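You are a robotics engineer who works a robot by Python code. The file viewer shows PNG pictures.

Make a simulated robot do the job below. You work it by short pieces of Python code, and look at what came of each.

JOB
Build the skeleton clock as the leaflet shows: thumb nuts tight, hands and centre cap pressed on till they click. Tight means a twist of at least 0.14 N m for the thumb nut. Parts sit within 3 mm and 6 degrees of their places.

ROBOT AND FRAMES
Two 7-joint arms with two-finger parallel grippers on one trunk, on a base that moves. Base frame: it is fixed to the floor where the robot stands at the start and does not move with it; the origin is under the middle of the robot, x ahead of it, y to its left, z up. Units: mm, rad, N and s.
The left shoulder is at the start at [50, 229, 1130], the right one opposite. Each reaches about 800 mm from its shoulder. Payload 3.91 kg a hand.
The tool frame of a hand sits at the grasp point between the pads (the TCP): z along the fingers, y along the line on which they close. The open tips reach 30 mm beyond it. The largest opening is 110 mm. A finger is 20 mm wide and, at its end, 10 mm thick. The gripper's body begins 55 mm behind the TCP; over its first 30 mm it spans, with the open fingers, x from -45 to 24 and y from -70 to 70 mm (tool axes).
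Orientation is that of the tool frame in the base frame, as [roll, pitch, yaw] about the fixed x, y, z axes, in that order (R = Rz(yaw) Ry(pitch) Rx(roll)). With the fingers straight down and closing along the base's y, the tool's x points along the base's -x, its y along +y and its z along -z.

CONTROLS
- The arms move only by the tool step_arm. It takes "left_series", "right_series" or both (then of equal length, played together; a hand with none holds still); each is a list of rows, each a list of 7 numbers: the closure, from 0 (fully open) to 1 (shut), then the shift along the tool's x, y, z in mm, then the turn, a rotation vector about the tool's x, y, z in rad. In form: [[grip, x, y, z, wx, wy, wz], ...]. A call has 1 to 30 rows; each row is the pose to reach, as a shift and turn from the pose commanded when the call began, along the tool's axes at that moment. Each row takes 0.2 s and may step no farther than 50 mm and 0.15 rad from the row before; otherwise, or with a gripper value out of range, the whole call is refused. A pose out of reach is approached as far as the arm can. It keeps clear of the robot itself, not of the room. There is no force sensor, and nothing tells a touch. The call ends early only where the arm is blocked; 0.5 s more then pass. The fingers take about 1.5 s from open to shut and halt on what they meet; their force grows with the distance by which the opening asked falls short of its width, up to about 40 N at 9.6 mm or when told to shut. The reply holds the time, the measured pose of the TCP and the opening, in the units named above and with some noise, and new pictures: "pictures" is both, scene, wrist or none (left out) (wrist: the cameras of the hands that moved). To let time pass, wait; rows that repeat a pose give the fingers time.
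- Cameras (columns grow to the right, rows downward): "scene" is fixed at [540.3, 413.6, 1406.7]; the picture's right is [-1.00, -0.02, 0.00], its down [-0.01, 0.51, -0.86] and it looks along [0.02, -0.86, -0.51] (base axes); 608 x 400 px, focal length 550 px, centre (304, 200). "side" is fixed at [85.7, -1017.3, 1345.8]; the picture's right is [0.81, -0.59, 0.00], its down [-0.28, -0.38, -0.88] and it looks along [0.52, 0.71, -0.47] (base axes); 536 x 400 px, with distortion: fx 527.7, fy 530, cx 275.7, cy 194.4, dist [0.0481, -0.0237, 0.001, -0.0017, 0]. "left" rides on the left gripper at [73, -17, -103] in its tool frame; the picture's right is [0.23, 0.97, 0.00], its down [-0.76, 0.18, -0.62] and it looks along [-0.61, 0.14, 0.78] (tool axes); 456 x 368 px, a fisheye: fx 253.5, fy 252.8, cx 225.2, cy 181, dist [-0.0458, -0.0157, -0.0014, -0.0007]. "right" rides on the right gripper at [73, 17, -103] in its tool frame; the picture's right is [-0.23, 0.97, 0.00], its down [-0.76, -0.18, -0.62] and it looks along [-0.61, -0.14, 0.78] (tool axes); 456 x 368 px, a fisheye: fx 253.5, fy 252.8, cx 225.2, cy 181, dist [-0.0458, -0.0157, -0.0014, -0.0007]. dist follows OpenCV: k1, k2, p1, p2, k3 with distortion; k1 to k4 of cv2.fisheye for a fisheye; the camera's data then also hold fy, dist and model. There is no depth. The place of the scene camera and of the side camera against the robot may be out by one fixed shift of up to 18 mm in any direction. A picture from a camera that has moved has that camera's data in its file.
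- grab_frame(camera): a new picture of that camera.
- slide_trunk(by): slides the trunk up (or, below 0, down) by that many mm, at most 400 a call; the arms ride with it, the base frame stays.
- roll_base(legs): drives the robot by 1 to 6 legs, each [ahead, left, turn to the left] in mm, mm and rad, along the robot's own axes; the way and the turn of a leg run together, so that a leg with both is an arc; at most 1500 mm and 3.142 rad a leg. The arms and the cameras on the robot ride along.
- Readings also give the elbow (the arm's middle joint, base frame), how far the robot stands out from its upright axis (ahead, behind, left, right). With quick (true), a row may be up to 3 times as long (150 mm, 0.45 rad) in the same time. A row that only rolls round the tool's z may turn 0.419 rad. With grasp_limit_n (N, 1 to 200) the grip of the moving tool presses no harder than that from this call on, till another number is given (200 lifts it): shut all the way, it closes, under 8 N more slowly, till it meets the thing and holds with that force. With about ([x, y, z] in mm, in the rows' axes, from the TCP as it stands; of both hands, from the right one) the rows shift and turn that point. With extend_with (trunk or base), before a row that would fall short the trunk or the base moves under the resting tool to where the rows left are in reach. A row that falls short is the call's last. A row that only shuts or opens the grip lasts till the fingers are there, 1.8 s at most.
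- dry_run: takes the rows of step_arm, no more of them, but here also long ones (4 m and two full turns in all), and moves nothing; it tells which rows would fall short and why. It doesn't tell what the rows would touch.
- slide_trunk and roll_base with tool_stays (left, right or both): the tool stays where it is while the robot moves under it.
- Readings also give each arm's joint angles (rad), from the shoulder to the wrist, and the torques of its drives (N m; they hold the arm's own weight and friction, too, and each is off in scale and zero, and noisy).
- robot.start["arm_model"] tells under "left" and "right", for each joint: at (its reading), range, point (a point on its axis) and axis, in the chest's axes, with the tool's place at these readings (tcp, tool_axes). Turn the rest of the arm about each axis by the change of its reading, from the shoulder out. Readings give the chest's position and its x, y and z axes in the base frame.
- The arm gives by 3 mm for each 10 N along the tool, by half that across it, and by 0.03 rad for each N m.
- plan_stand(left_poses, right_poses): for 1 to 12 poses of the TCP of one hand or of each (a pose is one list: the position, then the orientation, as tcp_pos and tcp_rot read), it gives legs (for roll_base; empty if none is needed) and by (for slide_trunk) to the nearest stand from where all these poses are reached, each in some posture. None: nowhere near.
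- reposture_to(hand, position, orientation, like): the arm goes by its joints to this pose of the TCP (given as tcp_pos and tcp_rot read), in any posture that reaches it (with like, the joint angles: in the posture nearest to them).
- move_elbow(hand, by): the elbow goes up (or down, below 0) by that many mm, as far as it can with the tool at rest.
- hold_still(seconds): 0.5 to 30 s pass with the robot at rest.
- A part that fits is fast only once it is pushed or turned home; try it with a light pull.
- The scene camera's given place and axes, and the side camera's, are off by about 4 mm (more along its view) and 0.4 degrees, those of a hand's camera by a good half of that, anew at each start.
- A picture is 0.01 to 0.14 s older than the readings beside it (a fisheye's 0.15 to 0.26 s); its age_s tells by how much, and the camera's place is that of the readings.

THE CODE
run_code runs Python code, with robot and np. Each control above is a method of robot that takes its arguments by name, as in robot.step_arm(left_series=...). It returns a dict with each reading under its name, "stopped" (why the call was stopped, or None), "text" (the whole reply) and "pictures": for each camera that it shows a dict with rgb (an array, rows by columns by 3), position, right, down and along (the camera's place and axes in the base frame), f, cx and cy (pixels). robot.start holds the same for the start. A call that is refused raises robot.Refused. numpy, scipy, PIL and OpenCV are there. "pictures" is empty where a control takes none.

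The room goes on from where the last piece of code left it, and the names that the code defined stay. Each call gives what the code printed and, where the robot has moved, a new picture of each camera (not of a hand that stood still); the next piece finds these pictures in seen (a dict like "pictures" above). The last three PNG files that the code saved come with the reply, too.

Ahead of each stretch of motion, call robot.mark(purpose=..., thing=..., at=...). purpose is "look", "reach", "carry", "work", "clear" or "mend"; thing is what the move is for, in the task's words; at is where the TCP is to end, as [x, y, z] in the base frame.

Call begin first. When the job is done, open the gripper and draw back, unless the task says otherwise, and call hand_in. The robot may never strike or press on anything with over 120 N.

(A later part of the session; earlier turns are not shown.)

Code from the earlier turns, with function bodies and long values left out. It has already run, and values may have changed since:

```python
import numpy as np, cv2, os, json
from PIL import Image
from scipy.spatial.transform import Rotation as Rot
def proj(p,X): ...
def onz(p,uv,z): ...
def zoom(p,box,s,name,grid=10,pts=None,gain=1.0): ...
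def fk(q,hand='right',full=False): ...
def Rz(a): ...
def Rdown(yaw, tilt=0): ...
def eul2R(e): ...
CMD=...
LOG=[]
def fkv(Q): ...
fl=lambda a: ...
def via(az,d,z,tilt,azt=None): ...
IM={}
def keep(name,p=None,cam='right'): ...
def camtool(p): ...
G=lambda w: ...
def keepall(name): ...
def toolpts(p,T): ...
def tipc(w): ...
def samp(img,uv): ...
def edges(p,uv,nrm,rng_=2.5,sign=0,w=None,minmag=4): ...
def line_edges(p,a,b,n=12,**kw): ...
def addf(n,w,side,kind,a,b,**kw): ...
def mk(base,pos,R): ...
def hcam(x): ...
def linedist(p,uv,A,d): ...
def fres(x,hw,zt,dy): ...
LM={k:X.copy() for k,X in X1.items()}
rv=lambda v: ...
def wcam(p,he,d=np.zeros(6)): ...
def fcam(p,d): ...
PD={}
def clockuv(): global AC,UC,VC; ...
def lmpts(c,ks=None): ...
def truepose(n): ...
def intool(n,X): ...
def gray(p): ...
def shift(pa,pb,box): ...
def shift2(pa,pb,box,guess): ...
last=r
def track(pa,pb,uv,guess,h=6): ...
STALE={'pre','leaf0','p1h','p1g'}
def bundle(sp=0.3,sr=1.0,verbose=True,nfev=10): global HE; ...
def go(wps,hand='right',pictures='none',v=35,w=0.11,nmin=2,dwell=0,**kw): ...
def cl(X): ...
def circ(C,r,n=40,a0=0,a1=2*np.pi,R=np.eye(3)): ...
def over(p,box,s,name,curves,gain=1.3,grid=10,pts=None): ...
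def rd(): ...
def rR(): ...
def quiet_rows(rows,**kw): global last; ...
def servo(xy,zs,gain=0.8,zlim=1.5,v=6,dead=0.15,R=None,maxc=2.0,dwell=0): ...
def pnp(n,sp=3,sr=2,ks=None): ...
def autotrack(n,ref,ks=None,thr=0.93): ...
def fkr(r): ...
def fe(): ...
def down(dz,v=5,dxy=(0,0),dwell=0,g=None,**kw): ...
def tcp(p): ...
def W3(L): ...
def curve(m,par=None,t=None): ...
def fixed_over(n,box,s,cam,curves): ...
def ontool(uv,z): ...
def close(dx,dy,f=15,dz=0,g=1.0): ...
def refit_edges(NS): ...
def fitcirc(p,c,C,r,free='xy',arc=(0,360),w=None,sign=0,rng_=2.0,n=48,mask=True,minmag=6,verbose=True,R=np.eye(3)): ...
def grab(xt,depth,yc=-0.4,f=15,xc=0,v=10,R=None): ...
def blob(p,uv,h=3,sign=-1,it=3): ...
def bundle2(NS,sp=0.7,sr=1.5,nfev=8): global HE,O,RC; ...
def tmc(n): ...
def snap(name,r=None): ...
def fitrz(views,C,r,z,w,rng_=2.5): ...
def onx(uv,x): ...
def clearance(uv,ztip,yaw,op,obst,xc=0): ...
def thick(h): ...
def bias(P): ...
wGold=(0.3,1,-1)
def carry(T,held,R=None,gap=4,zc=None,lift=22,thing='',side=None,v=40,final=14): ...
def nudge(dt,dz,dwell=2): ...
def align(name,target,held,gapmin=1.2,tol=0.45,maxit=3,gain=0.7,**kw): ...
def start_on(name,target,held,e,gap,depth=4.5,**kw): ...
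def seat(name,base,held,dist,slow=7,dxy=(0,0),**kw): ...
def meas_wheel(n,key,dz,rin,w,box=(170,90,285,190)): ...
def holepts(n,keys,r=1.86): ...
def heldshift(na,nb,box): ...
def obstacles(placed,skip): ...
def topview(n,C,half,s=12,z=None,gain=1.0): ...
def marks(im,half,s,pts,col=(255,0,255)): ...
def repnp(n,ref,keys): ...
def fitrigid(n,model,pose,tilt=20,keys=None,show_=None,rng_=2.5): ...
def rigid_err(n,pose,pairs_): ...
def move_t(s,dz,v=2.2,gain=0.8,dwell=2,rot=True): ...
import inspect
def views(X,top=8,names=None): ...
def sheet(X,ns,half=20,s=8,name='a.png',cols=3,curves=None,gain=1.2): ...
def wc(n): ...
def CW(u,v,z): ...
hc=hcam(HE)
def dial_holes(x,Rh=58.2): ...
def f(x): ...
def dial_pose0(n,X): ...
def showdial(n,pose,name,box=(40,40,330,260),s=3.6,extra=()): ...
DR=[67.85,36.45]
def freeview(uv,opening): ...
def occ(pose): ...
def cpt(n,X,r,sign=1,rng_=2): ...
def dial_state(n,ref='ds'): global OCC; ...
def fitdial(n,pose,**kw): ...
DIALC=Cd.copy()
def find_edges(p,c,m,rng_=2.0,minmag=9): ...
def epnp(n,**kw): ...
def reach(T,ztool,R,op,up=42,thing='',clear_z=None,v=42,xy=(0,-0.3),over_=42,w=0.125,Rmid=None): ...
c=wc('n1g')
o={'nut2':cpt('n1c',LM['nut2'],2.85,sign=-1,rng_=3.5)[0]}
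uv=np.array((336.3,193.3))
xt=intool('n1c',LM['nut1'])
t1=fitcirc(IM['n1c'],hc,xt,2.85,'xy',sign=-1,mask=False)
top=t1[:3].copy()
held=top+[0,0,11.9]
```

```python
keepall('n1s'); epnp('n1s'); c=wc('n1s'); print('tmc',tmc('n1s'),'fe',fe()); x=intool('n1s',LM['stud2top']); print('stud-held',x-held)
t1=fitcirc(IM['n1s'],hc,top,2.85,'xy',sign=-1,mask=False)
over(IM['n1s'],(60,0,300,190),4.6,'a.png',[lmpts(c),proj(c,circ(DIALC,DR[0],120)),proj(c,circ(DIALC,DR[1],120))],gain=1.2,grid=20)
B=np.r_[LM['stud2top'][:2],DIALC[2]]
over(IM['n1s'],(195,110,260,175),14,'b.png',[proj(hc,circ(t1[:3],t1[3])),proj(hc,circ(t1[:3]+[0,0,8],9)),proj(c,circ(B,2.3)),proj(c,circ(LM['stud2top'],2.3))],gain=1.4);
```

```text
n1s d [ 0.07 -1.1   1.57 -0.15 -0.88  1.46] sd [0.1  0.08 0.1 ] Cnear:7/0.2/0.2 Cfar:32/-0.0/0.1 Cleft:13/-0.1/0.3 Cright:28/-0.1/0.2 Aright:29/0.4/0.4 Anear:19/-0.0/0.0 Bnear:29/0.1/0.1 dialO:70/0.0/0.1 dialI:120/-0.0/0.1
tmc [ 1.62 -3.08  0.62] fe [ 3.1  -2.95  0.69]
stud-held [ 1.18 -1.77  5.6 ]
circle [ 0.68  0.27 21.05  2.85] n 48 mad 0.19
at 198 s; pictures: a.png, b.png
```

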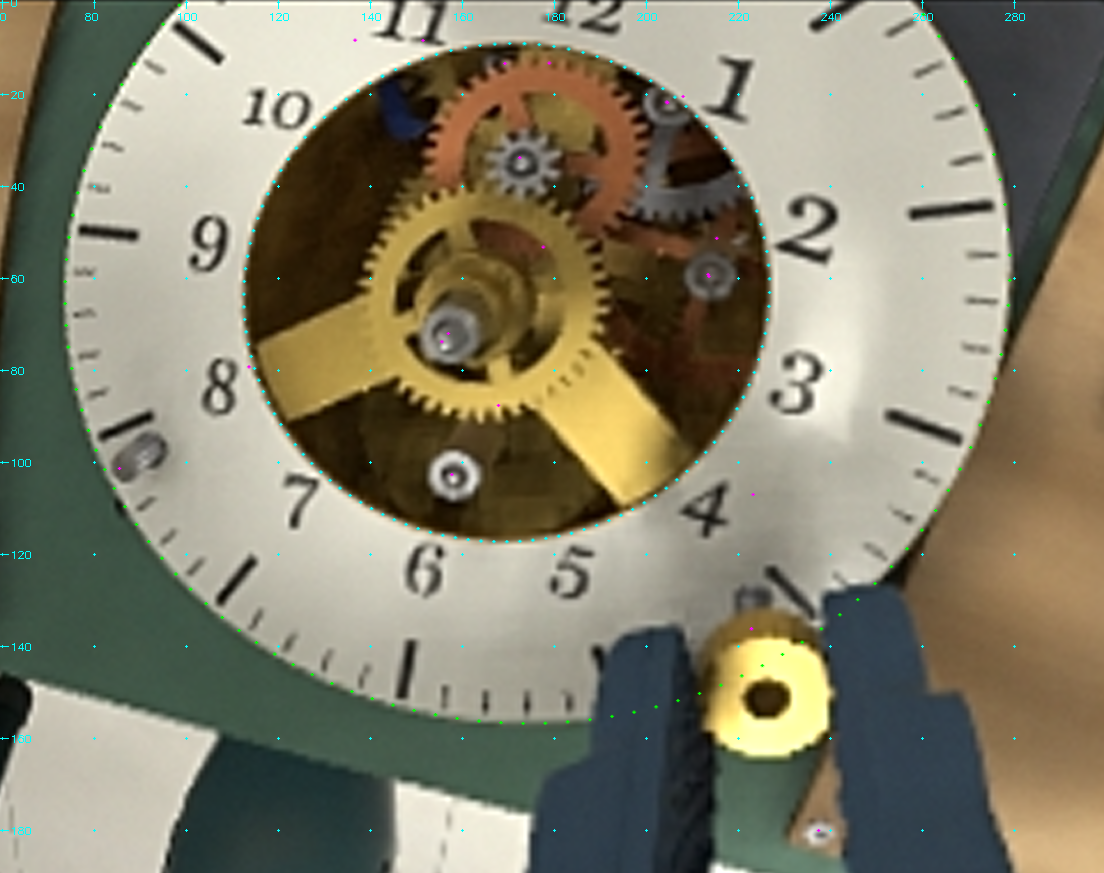

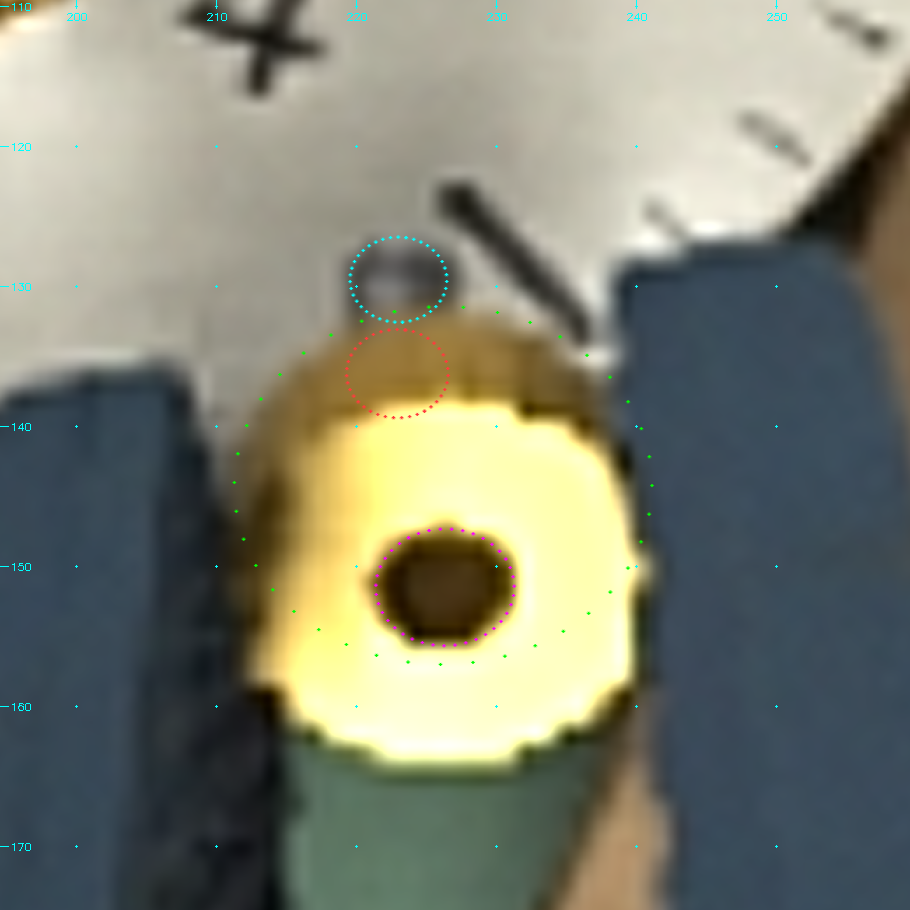

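```python
held=np.array([0.62,0.2,32.95]); e=(x-held)[:2]; nudge(0.7*e,3.8); snap('n1s1'); epnp('n1s1',verbose=False); x=intool('n1s1',LM['stud2top']); print('stud-held',x-held)
```

```text
stud-held [-0.69 -0.56  1.36]
at 199 s; pictures: scene, right, side
```

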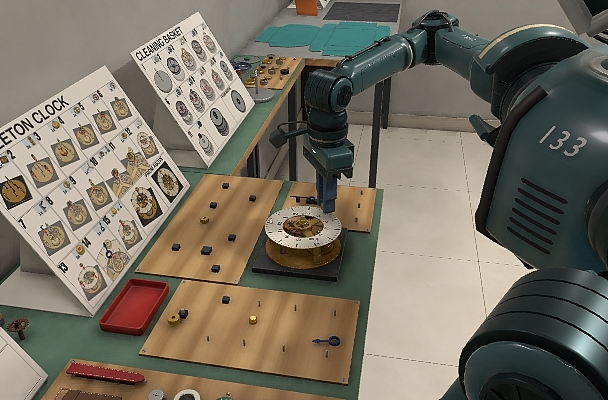

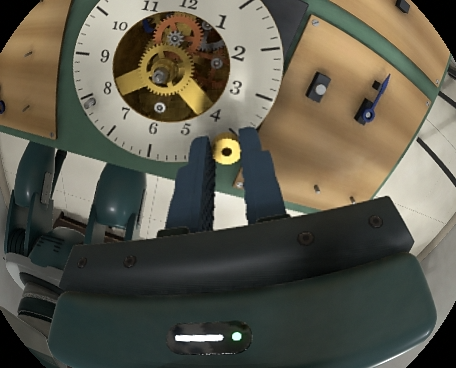

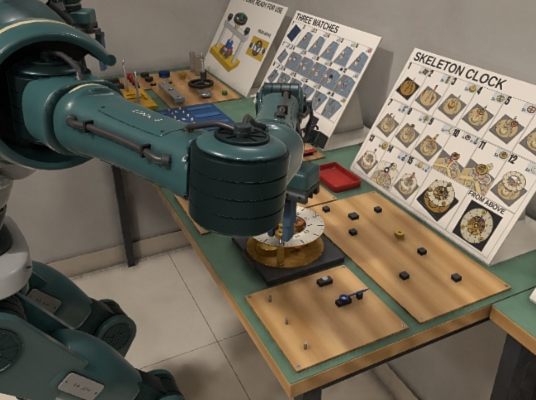

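```python
e=(x-held)[:2]; d=start_on('n1i',LM['stud2top'],held,e,(x-held)[2],depth=4.0); t1=fitcirc(IM['n1i'],hc,top,2.85,'xy',sign=-1,mask=False)
```

```text
down 5.4 fk [ 519.79 -443.94  897.05] lag [ 0.18 -0.5   1.18] fk-cmd [ 3.7  -1.77  1.46] op 16.8 tau [5.7, 0.47, 4.76, 1.85, 0.68, 0.19, 0.0] 
n1i pin-held [-0.61  0.17 -3.47]
circle [ 0.67  0.3  21.05  2.85] n 48 mad 0.11
at 200 s; pictures: scene, right, side
```

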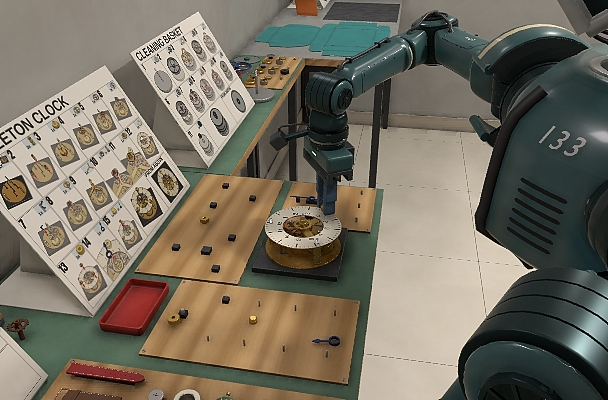

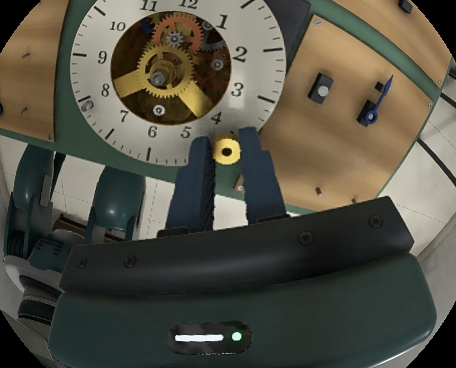

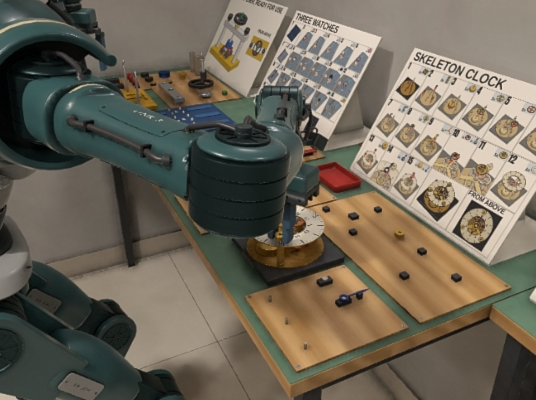

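```python
AM=robot.start['arm_model']['right']; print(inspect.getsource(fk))
def jac(r,tip=30):
    q=np.array(r['right_joint angles']); A=np.array(r['chest axes']).T; P0,R0=fk(q); J=np.zeros((6,7))
    for i in range(7):
        dq=q.copy(); dq[i]+=1e-5; P,R=fk(dq); J[:3,i]=A@((P+R[:,2]*tip)-(P0+R0[:,2]*tip))/1e-5/1000; J[3:,i]=A@Rot.from_matrix(R@R0.T).as_rotvec()/1e-5
    return J
def wrench(r,tau0,tip=30):
    """force that the hand exerts (base axes), twist about the vertical"""
    J=jac(r,tip); dt=np.array(r['right_joint torques'])-tau0; W=1/np.array([0.45,0.5,0.25,0.3,0.06,0.06,0.04])
    A=J.T[:,[0,1,2,5]]; s=np.linalg.lstsq(A*W[:,None],dt*W,rcond=None)[0]; return s
tau0=np.array(IM['n1s']['reading']['right_joint torques']); print(IM['n1s1']['reading']['right_joint torques']); tau0=(tau0+IM['n1s1']['reading']['right_joint torques'])/2; tau0[4:]=[0,0.03,0.02]
F=wrench(last,tau0); print(F,'tool',CMD['right']['R'].T@F[:3])
```

```text
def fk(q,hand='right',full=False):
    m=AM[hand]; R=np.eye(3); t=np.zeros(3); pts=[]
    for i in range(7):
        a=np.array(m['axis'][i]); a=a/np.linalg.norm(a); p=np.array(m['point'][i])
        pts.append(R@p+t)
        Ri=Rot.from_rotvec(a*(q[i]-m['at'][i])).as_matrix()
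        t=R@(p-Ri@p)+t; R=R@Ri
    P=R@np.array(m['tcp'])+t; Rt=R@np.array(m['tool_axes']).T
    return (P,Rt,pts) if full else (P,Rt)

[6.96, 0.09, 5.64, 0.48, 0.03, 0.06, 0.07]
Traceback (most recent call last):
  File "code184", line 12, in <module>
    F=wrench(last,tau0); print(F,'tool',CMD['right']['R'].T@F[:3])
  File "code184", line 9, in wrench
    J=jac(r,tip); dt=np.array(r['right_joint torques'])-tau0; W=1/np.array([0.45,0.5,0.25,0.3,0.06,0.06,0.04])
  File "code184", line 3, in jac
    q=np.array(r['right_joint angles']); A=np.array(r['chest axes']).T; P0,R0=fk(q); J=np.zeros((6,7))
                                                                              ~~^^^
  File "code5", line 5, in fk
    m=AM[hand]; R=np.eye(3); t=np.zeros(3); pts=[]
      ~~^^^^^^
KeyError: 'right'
at 200 s; pictures: none, as the robot has not moved
```

```python
AM=robot.start['arm_model']
F=wrench(last,tau0); print(F,'tool',CMD['right']['R'].T@F[:3])
```

```text
[-1.97  2.52 -2.02  0.02] tool [-0.86 -3.08  2.02]
at 200 s; pictures: none, as the robot has not moved
```

```python
def nut_state(n,stud,held,t0=None):
    snap(n); epnp(n,verbose=False); x=intool(n,LM[stud]); t1=fitcirc(IM[n],hc,np.r_[held[:2],held[2]-11.9],2.85,'xy',sign=-1,mask=False,verbose=False)
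    F=wrench(last,tau0 if t0 is None else t0); print(n,'stud-held',x-held,'nut in tool',t1[:2],'F tool',CMD['right']['R'].T@F[:3],'twist %.2f'%F[3],'q7',last['right_joint angles'][6],'tmc',tmc(n)); return x-held,F
move_t(np.array([0.0,0.5,0]),3.2,v=1.6,gain=1); d,F=nut_state('n1j','stud2top',held)
```

```text
lag [0.08 0.06 1.19] tau [5.05, 0.46, 3.85, 2.01, 0.69, 0.3, 0.06] op 16.8
n1j stud-held [-0.38 -0.42 -5.63] nut in tool [0.71 0.3 ] F tool [-0.44 -3.38  5.41] twist -0.04 q7 -2.662 tmc [ 2.38 -2.23  1.77]
at 201 s; pictures: scene, side
```

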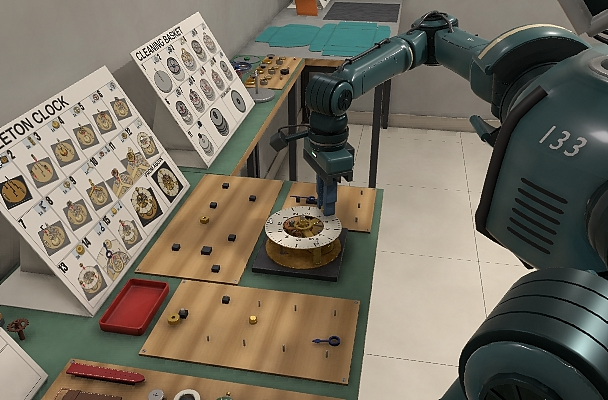

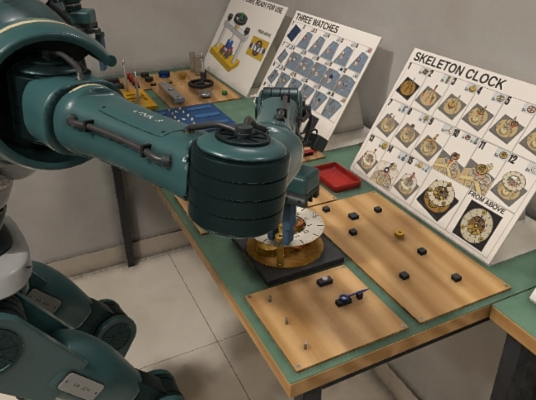

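```python
move_t(np.array([0.0,0.6,0]),1.8,v=0.9,gain=1); d,F=nut_state('n1k','stud2top',held)
```

```text
lag [-1.64  0.75  0.7 ] tau [4.71, 0.6, 3.31, 1.08, 0.08, 0.43, 0.0] op 16.8
n1k stud-held [-0.4  -0.45 -5.71] nut in tool [0.68 0.27] F tool [ 1.37 -1.22  9.52] twist 0.02 q7 -2.667 tmc [ 2.21 -1.75  3.49]
at 202 s; pictures: scene, side
```

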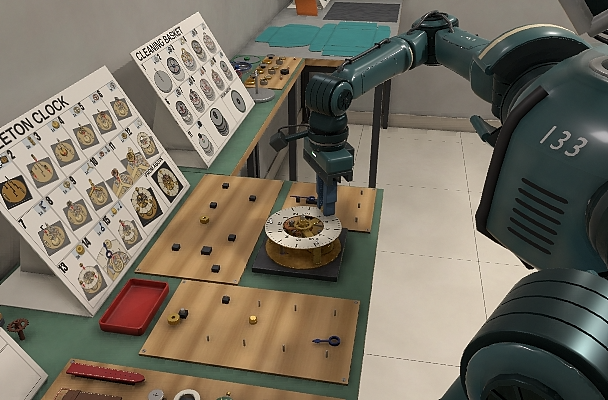

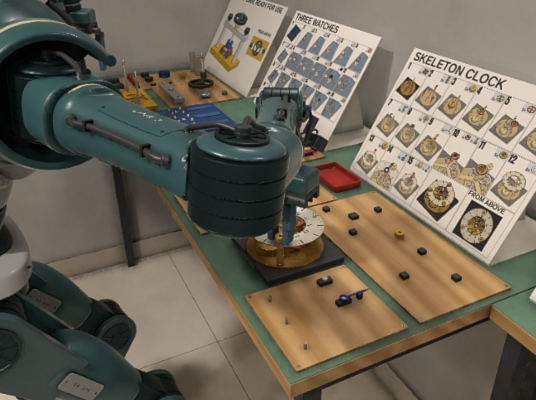

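```python
def twist(ang,ctr,step=0.3,dz=0,dwell=1,ease=True,**kw):
    global last
    n=int(np.ceil(abs(ang)/step)); sp=np.ones(n+(1 if ease and n>2 else 0))
    if ease and n>2: sp[0]=0.5; sp[-1]=0.5
    a=np.cumsum(sp)/sp.sum(); c=CMD['right']; g=c['g']
    rows=[[g,0,0,float(dz*k),0,0,float(ang*k)] for k in a]; rows+=[rows[-1]]*dwell
    r=robot.step_arm(right_series=rows,pictures='none',about=[float(ctr[0]),float(ctr[1]),0.],**kw)
    A=np.r_[ctr[:2],0]; R1=c['R']@Rz(ang); c['P']=c['P']+c['R']@(A+[0,0,dz])-R1@A; c['R']=R1
    LOG.append(('right',c['P'].copy(),c['R'].copy(),c['g'],{k:v for k,v in r.items() if k!='pictures'})); last=r
    R=eul2R(r['right_tcp_rot']); print('t',r['clock'],r['stopped'] or '','q',r['right_joint angles'],'tau',r['right_joint torques'],'rot err',1000*Rot.from_matrix(R@c['R'].T).as_rotvec(),'op',r['right_opening'])
    if r['stopped']: print(r['text'])
    return r
robot.mark(purpose='work',thing='thumb nut',at=fl(CMD['right']['P']-[0,0,1]))
ctr=np.array([0.6,0.1])
r=twist(2.6,ctr,step=0.3); d,F=nut_state('n1t1','stud2top',held)
```

```text
t 204.3  q [1.445, 1.395, -1.613, 2.258, 1.445, -1.459, -0.066] tau [5.31, 0.42, 4.46, 1.22, 0.3, 0.71, 0.09] rot err [-2.13 -2.89  8.95] op 16.0
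n1t1 stud-held [-0.13 -5.51 -7.74] nut in tool [-0.66 -0.  ] F tool [-3.05  1.15  6.07] twist -0.07 q7 -0.066 tmc [-2.72  1.58  1.44]
at 204 s; pictures: scene, right, side
```

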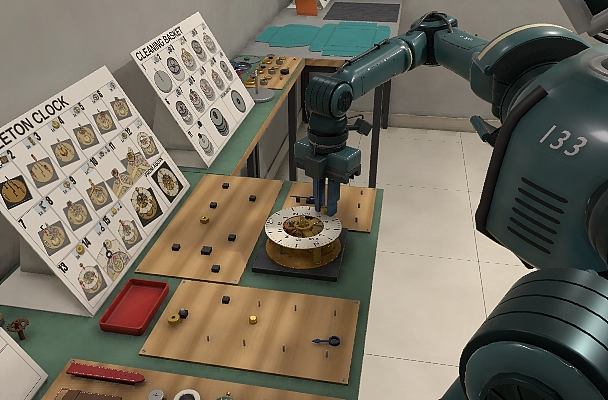

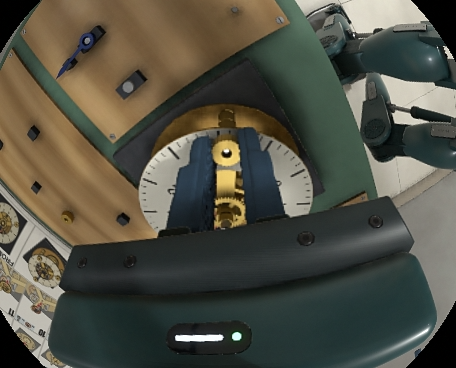

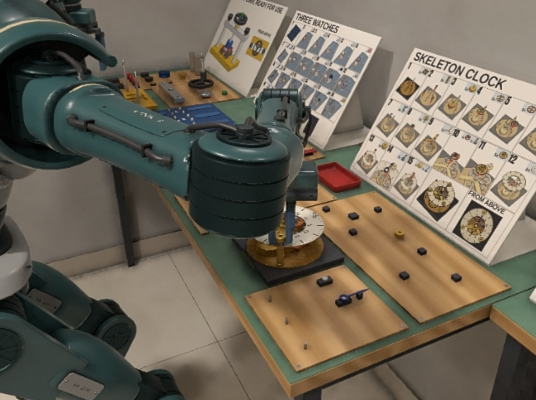

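```python
d,F=nut_state('n1t1','stud2top',held); epnp('n1t1'); c=wc('n1t1')
over(IM['n1t1'],(100,40,340,240),4.6,'a.png',[lmpts(c),proj(c,circ(DIALC,DR[0],120)),proj(c,circ(LM['cbot'],68,120))],gain=1.2,grid=20)
over(IM['n1t1'],(195,110,260,175),14,'b.png',[proj(hc,circ(top,2.85)),proj(hc,circ(top,9)),proj(hc,circ(top+[0,0,8],9)),proj(c,circ(LM['stud2top'],2.3))],gain=1.2);
```

```text
n1t1 stud-held [-0.14 -5.51 -7.75] nut in tool [-0.67  0.  ] F tool [-3.05  1.15  6.07] twist -0.07 q7 -0.066 tmc [-2.73  1.58  1.43]
n1t1 d [-3.28  2.55  0.22  1.76 -0.62  0.27] sd [0.12 0.12 0.21] rim:43/0.1/0.2 Cleft:6/0.3/1.0 dialO:60/-0.4/0.4
at 204 s; pictures: a.png, b.png
```

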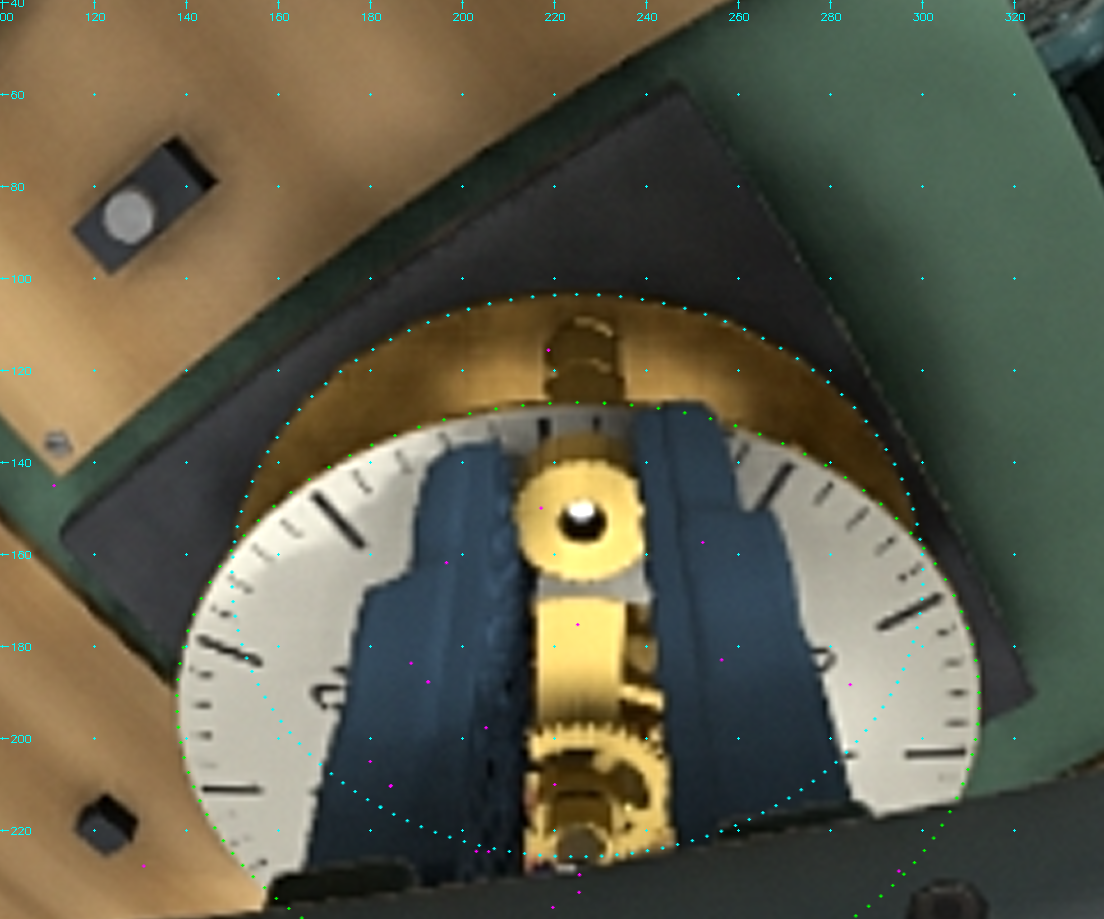

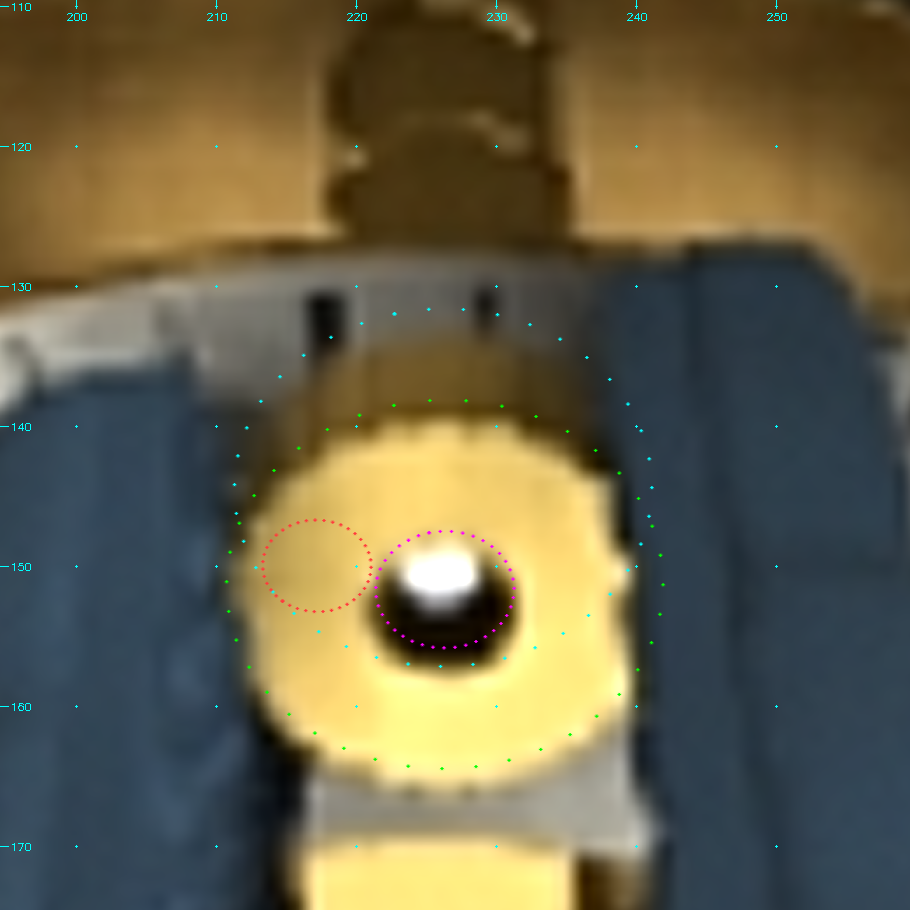

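```python
s1=robot.grab_frame(camera='scene')['pictures']['scene']; d1=robot.grab_frame(camera='side')['pictures']['side']
a=np.hstack([zoom(IM['n1s_scene'],(240,190,360,290),5,None,gain=1.5),zoom(s1,(240,190,360,290),5,None,gain=1.5)])
b=np.hstack([zoom(IM['n1s_side'],(225,195,345,295),5,None,gain=1.5),zoom(d1,(225,195,345,295),5,None,gain=1.5)])
Image.fromarray(np.vstack([a,b])).save('a.png')
CLK=('rim','dialO','dialI','plinthFar','plinthL')
epnp('n1t1',skip=CLK,pts={'screwC3':(112.0,135.6)}); c=wc('n1t1'); print(tmc('n1t1'))
over(IM['n1t1'],(0,0,400,260),2.8,'b.png',[lmpts(c),proj(c,circ(DIALC,DR[0],120)),proj(c,circ(LM['cbot'],68,120))],gain=1.2,grid=20)
a=fitcirc(IM['n1t1'],c,DIALC,DR[0],'xy',w=(-0.3,0.3,1.0),rng_=9,n=96); a=fitcirc(IM['n1t1'],c,a[:3],DR[0],'xy',w=(-0.3,0.3,1.0),rng_=3,n=96); print(cl(a[:3])-cl(DIALC))
for uv in((112.5,156),(246.3,58),(324.5,190)): print(cl(onz(c,uv,LM['cbot'][2]-3)[0]))
```

```text
n1t1 d [ 4.3   6.54  2.74  0.37 -0.62  0.9 ] sd [0.92 0.3  1.16] Cfar:5/-0.5/0.7 Cleft:5/0.6/0.6 Bnear:9/-0.2/0.4
[4.86 5.57 3.96]
circle [ 559.34 -407.2   857.29   67.85] n 9 mad 0.58
circle [ 559.37 -407.19  857.29   67.85] n 9 mad 0.62
[ 0.79 -3.56  0.  ]
[ 75.49 -76.71  -3.  ]
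[-70.7  -64.48  -3.  ]
[-57.08  87.7   -3.  ]
at 204 s; pictures: a.png, b.png
```

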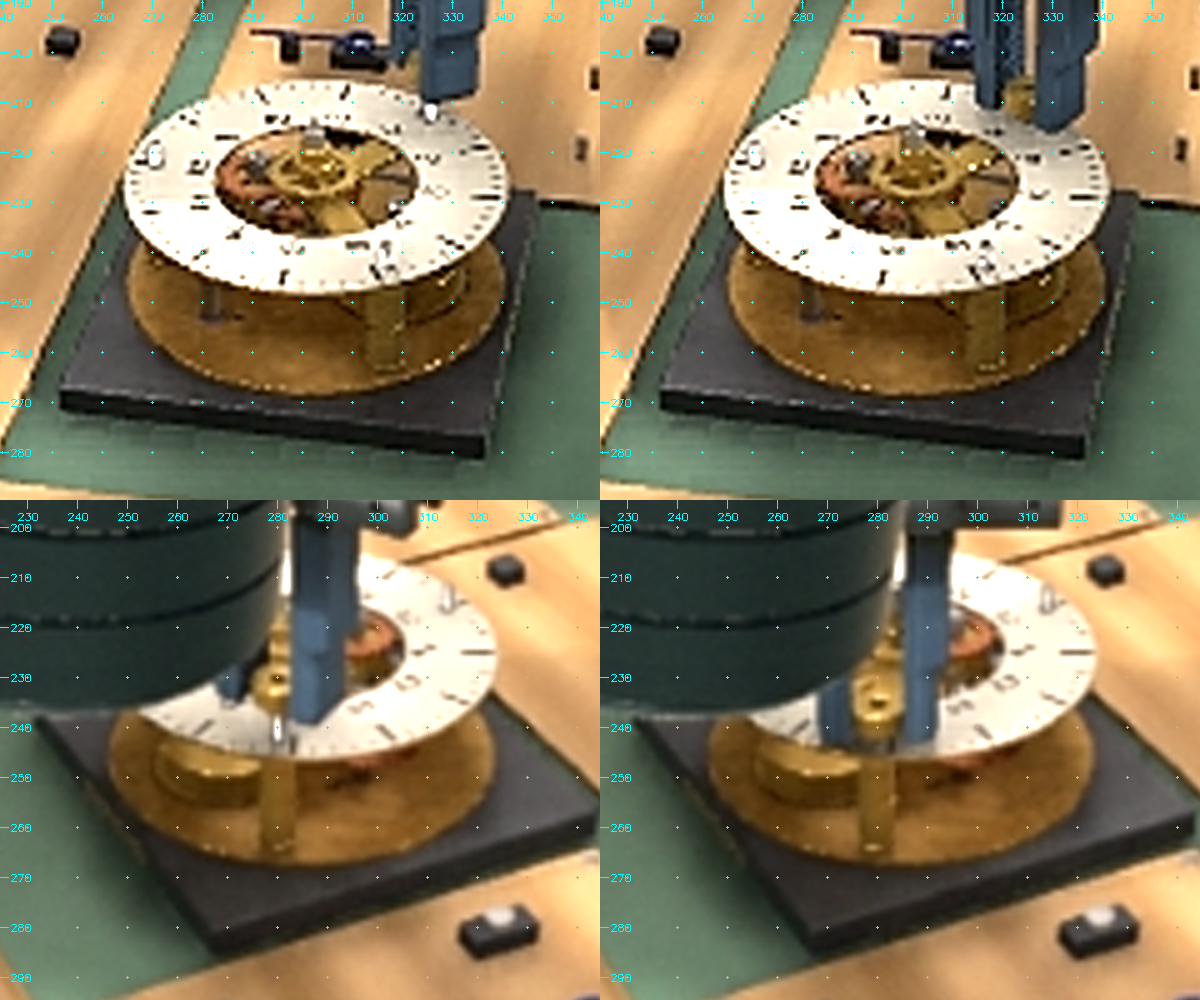

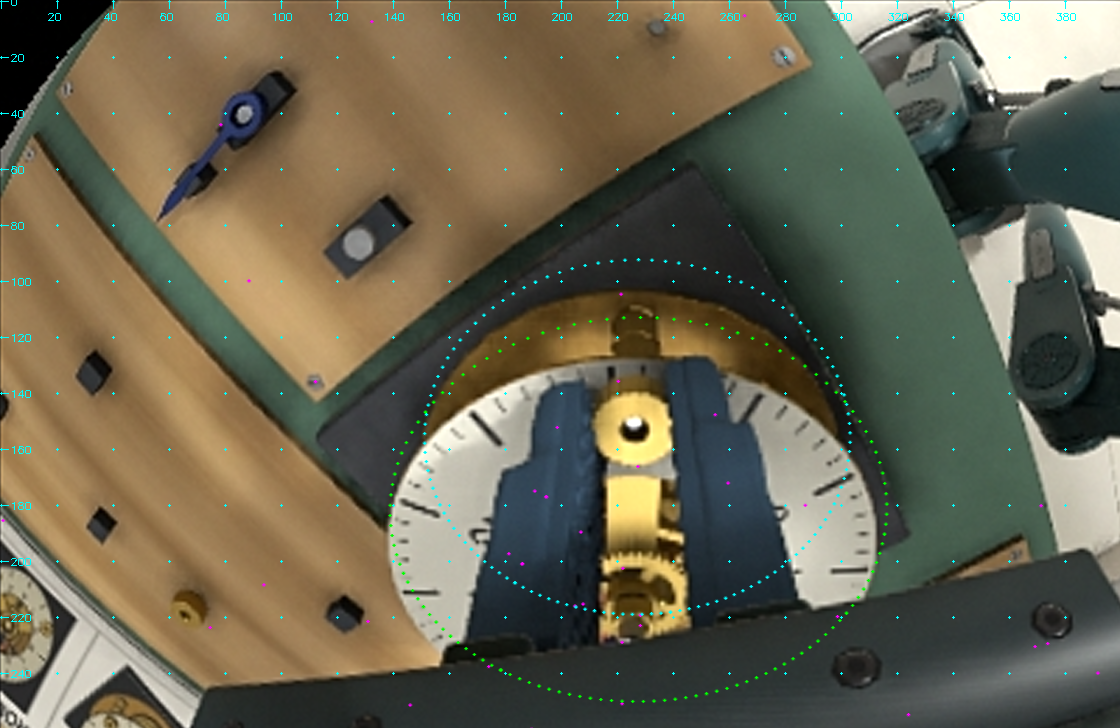

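```python
SR=np.array([1.5,1.5,200.])
epnp('n1t1',sr=SR,d0=[0,0,0,0,0,85]); epnp('n1t1',sr=SR,d0=PD['n1t1']); STALE.add('n1t1') if isinstance(STALE,set) else STALE.append('n1t1')
x=intool('n1t1',LM['stud2top']); print('stud in tool',x,'tmc',tmc('n1t1'))
xk=intool('n1k',LM['stud2top']); print('before',xk)
t1=fitcirc(IM['n1t1'],hc,np.r_[0,0,21.05],8.7,'xy',w=wGold,mask=False,minmag=3,arc=(-40,40)); t1=fitcirc(IM['n1t1'],hc,np.r_[-0.6,0,21.05],2.85,'xy',sign=-1,mask=False,arc=(90,270))
uv=proj(hc,t1[:3])[0]
for z in(19,20,21,22): print(z,ontool(uv,z))
```

```text
n1t1 d [ 0.4  -1.41  0.29  1.15 -0.71 94.08] sd [0.14 0.14 0.21] rim:44/0.1/0.2 Cnear:3/-0.8/0.8 Cfar:31/0.0/0.2 Cleft:36/-0.2/0.2 Bnear:41/0.7/0.8 dialO:61/-0.4/0.4
n1t1 d [ 0.38 -1.39  0.33  1.11 -0.66 93.88] sd [0.14 0.15 0.21] rim:44/0.1/0.2 Cnear:3/-0.7/0.7 Cfar:31/0.0/0.2 Cleft:36/-0.2/0.2 Bnear:41/0.7/0.8 dialO:60/-0.4/0.4
stud in tool [-0.54 -0.08 25.3 ] tmc [ 0.94 -2.36  1.55]
before [ 0.22 -0.25 27.24]
circle [-0.2   0.14 21.05  8.7 ] n 48 mad 0.1
circle [-0.74  0.   21.05  2.85] n 48 mad 0.1
19 [ 0.53  0.28 19.  ]
20 [-0.09  0.14 20.  ]
21 [-0.71  0.01 21.  ]
22 [-1.32 -0.12 22.  ]
at 204 s; pictures: none, as the robot has not moved
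```

```python
def nut_state(n,stud,held,t0=None):
    snap(n); epnp(n,verbose=False,sr=np.array([1.5,1.5,30.])); x=intool(n,LM[stud]); t1=fitcirc(IM[n],hc,np.r_[x[:2],held[2]-11.9],2.85,'xy',sign=-1,mask=False,verbose=False,arc=(70,290))
    F=wrench(last,tau0 if t0 is None else t0); print(n,'stud in tool',x,'depth %.2f'%(held[2]-x[2]),'nut in tool',t1[:2],'F tool',CMD['right']['R'].T@F[:3],'twist %.2f'%F[3],'q7',last['right_joint angles'][6],'tmc',tmc(n),'yaw corr',PD[n][5].round(1)); return x-held,F
try: r=twist(2.2,np.array([0.,0.]),step=0.28,dz=1.2,dwell=2)
except robot.Refused as e: print('refused',e); r=twist(2.2,np.array([0.,0.]),step=0.145,dz=1.2,dwell=2)
d,F=nut_state('n1t2','stud2top',held)
```

```text
t 206.5  q [1.407, 1.396, -1.569, 2.258, 1.443, -1.464, 2.136] tau [4.54, 0.53, 3.98, 1.49, 0.32, 0.84, 0.07] rot err [-2.45 -5.58  1.77] op 16.0
n1t2 stud in tool [-0.19  0.57 24.74] depth 8.21 nut in tool [-0.86  0.05] F tool [3.16 2.21 8.32] twist -0.05 q7 2.136 tmc [ 0.63 -1.9   2.18] yaw corr 10.0
at 207 s; pictures: scene, right, side
```

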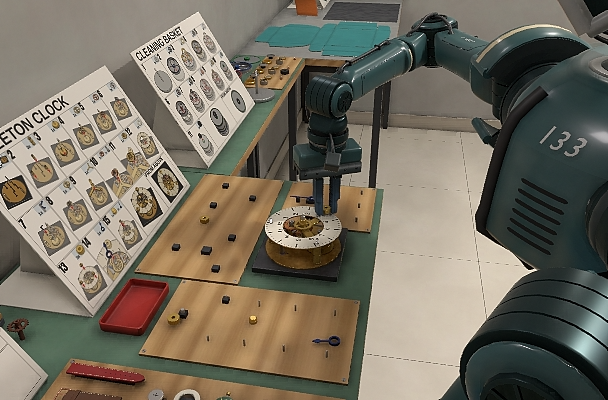

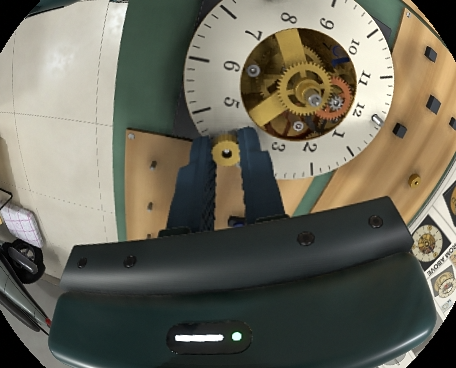

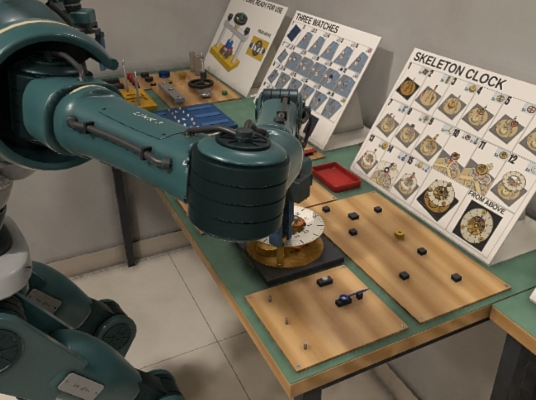

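```python
r=twist(0.74,np.array([-0.3,0.]),step=0.22,dz=0.0,dwell=2); d,F=nut_state('n1t3','stud2top',held)
c=wc('n1t3'); over(IM['n1t3'],(195,110,260,175),14,'b.png',[proj(c,circ(LM['stud2top'],2.3))],gain=1.4);
d1=robot.grab_frame(camera='side')['pictures']['side']; s1=robot.grab_frame(camera='scene')['pictures']['scene']
Image.fromarray(np.hstack([zoom(s1,(300,190,350,240),12,None,gain=1.2),zoom(d1,(255,210,305,260),12,None,gain=1.2)])).save('a.png')
```

```text
t 208.0  q [1.429, 1.395, -1.595, 2.257, 1.443, -1.459, 2.875] tau [5.11, 0.67, 3.91, 1.59, 0.37, 0.73, 0.02] rot err [ 0.24 -1.87  4.76] op 16.0
n1t3 stud in tool [ 0.03  0.12 24.69] depth 8.26 nut in tool [-0.93  0.01] F tool [ 3.39 -0.87  7.48] twist -0.00 q7 2.875 tmc [ 0.97 -1.89  2.14] yaw corr 5.1
at 208 s; pictures: scene, right, side, b.png, a.png
```

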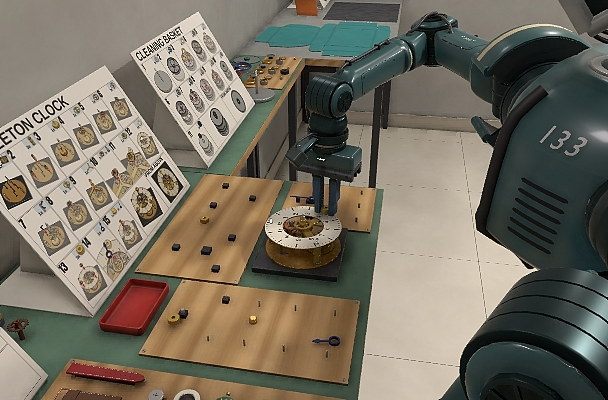

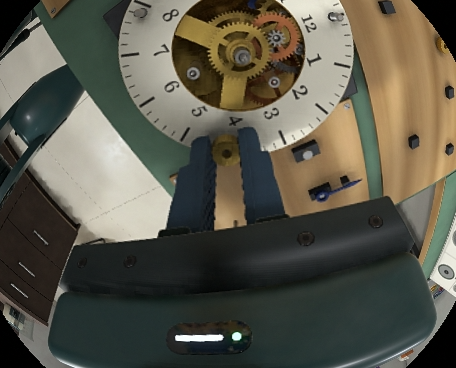

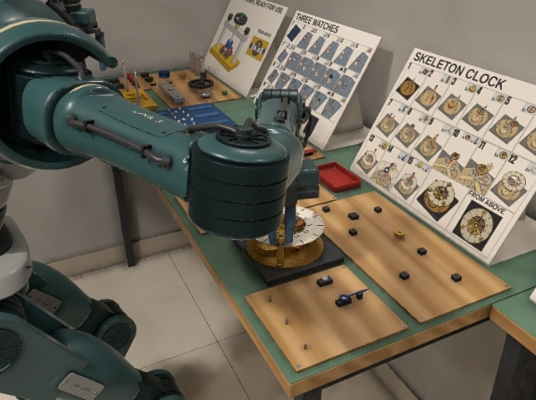

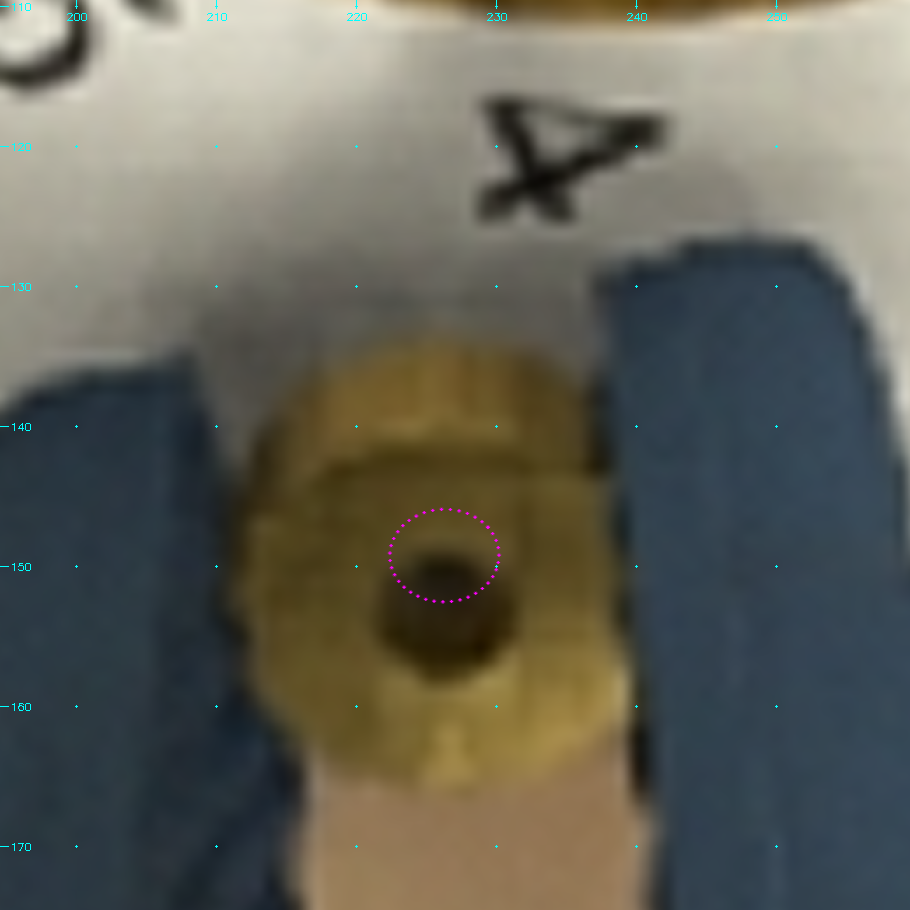

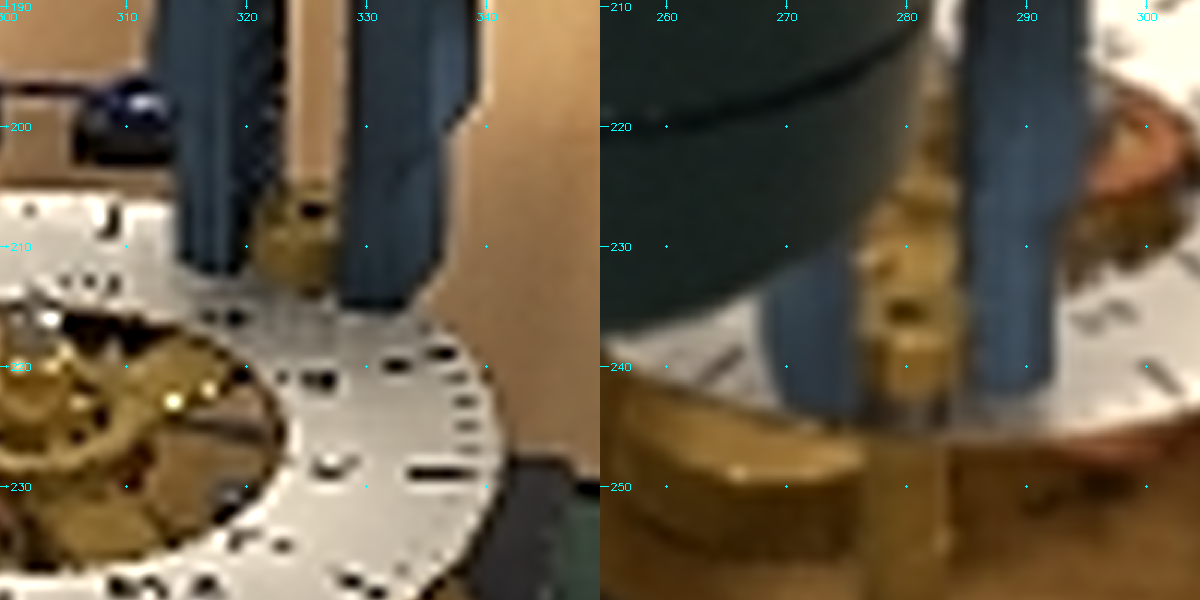

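```python
ims=[]
for n in('n1i','n1k','n1t1','n1t2','n1t3'):
    im=zoom(IM[n],(214,138,240,166),14,None,gain=1.6 if n!='n1t3' else 3,grid=5); cv2.putText(im,n,(5,im.shape[0]-8),0,0.6,(255,0,255),2); ims.append(im)
ims.append(ims[0]*0); Image.fromarray(np.vstack([np.hstack(ims[:3]),np.hstack(ims[3:])])).save('a.png')
for n in('n1t2','n1t3'): epnp(n,sr=np.array([1.5,1.5,30.]),d0=PD[n])
c=wc('n1t3'); over(IM['n1t3'],(110,0,370,190),4.3,'b.png',[lmpts(c),proj(c,circ(DIALC,DR[0],120)),proj(c,circ(DIALC,DR[1],120))],gain=1.2,grid=20);
for n in('n1k','n1t1','n1t2','n1t3'):
    t=fitcirc(IM[n],hc,np.r_[-0.3,0,21.05],8.7,'xyr',w=wGold,mask=False,minmag=3,verbose=False); print(n,t)
```

```text
n1t2 d [ 0.07 -0.83  0.16  0.54 -0.06  9.94] sd [0.09 0.1  0.11] Cnear:28/0.0/0.1 Cfar:8/-0.0/0.0 Cleft:8/-0.2/0.2 Bnear:18/0.6/0.6 dialO:77/-0.0/0.1 dialI:114/-0.0/0.1
n1t3 d [ 0.34 -0.85  1.32 -0.58 -0.78  5.22] sd [0.1  0.11 0.11] Cfar:24/-0.1/0.1 Aright:3/0.4/0.4 Anear:3/0.2/0.2 Bnear:34/0.2/0.3 dialO:64/0.0/0.1 dialI:95/0.0/0.1
n1k [ 0.66  0.31 21.05  8.71]
n1t1 [-0.4   0.04 21.05  8.84]
n1t2 [-0.6  -0.04 21.05  8.72]
n1t3 [-0.55  0.06 21.05  8.9 ]
at 208 s; pictures: a.png, b.png
```

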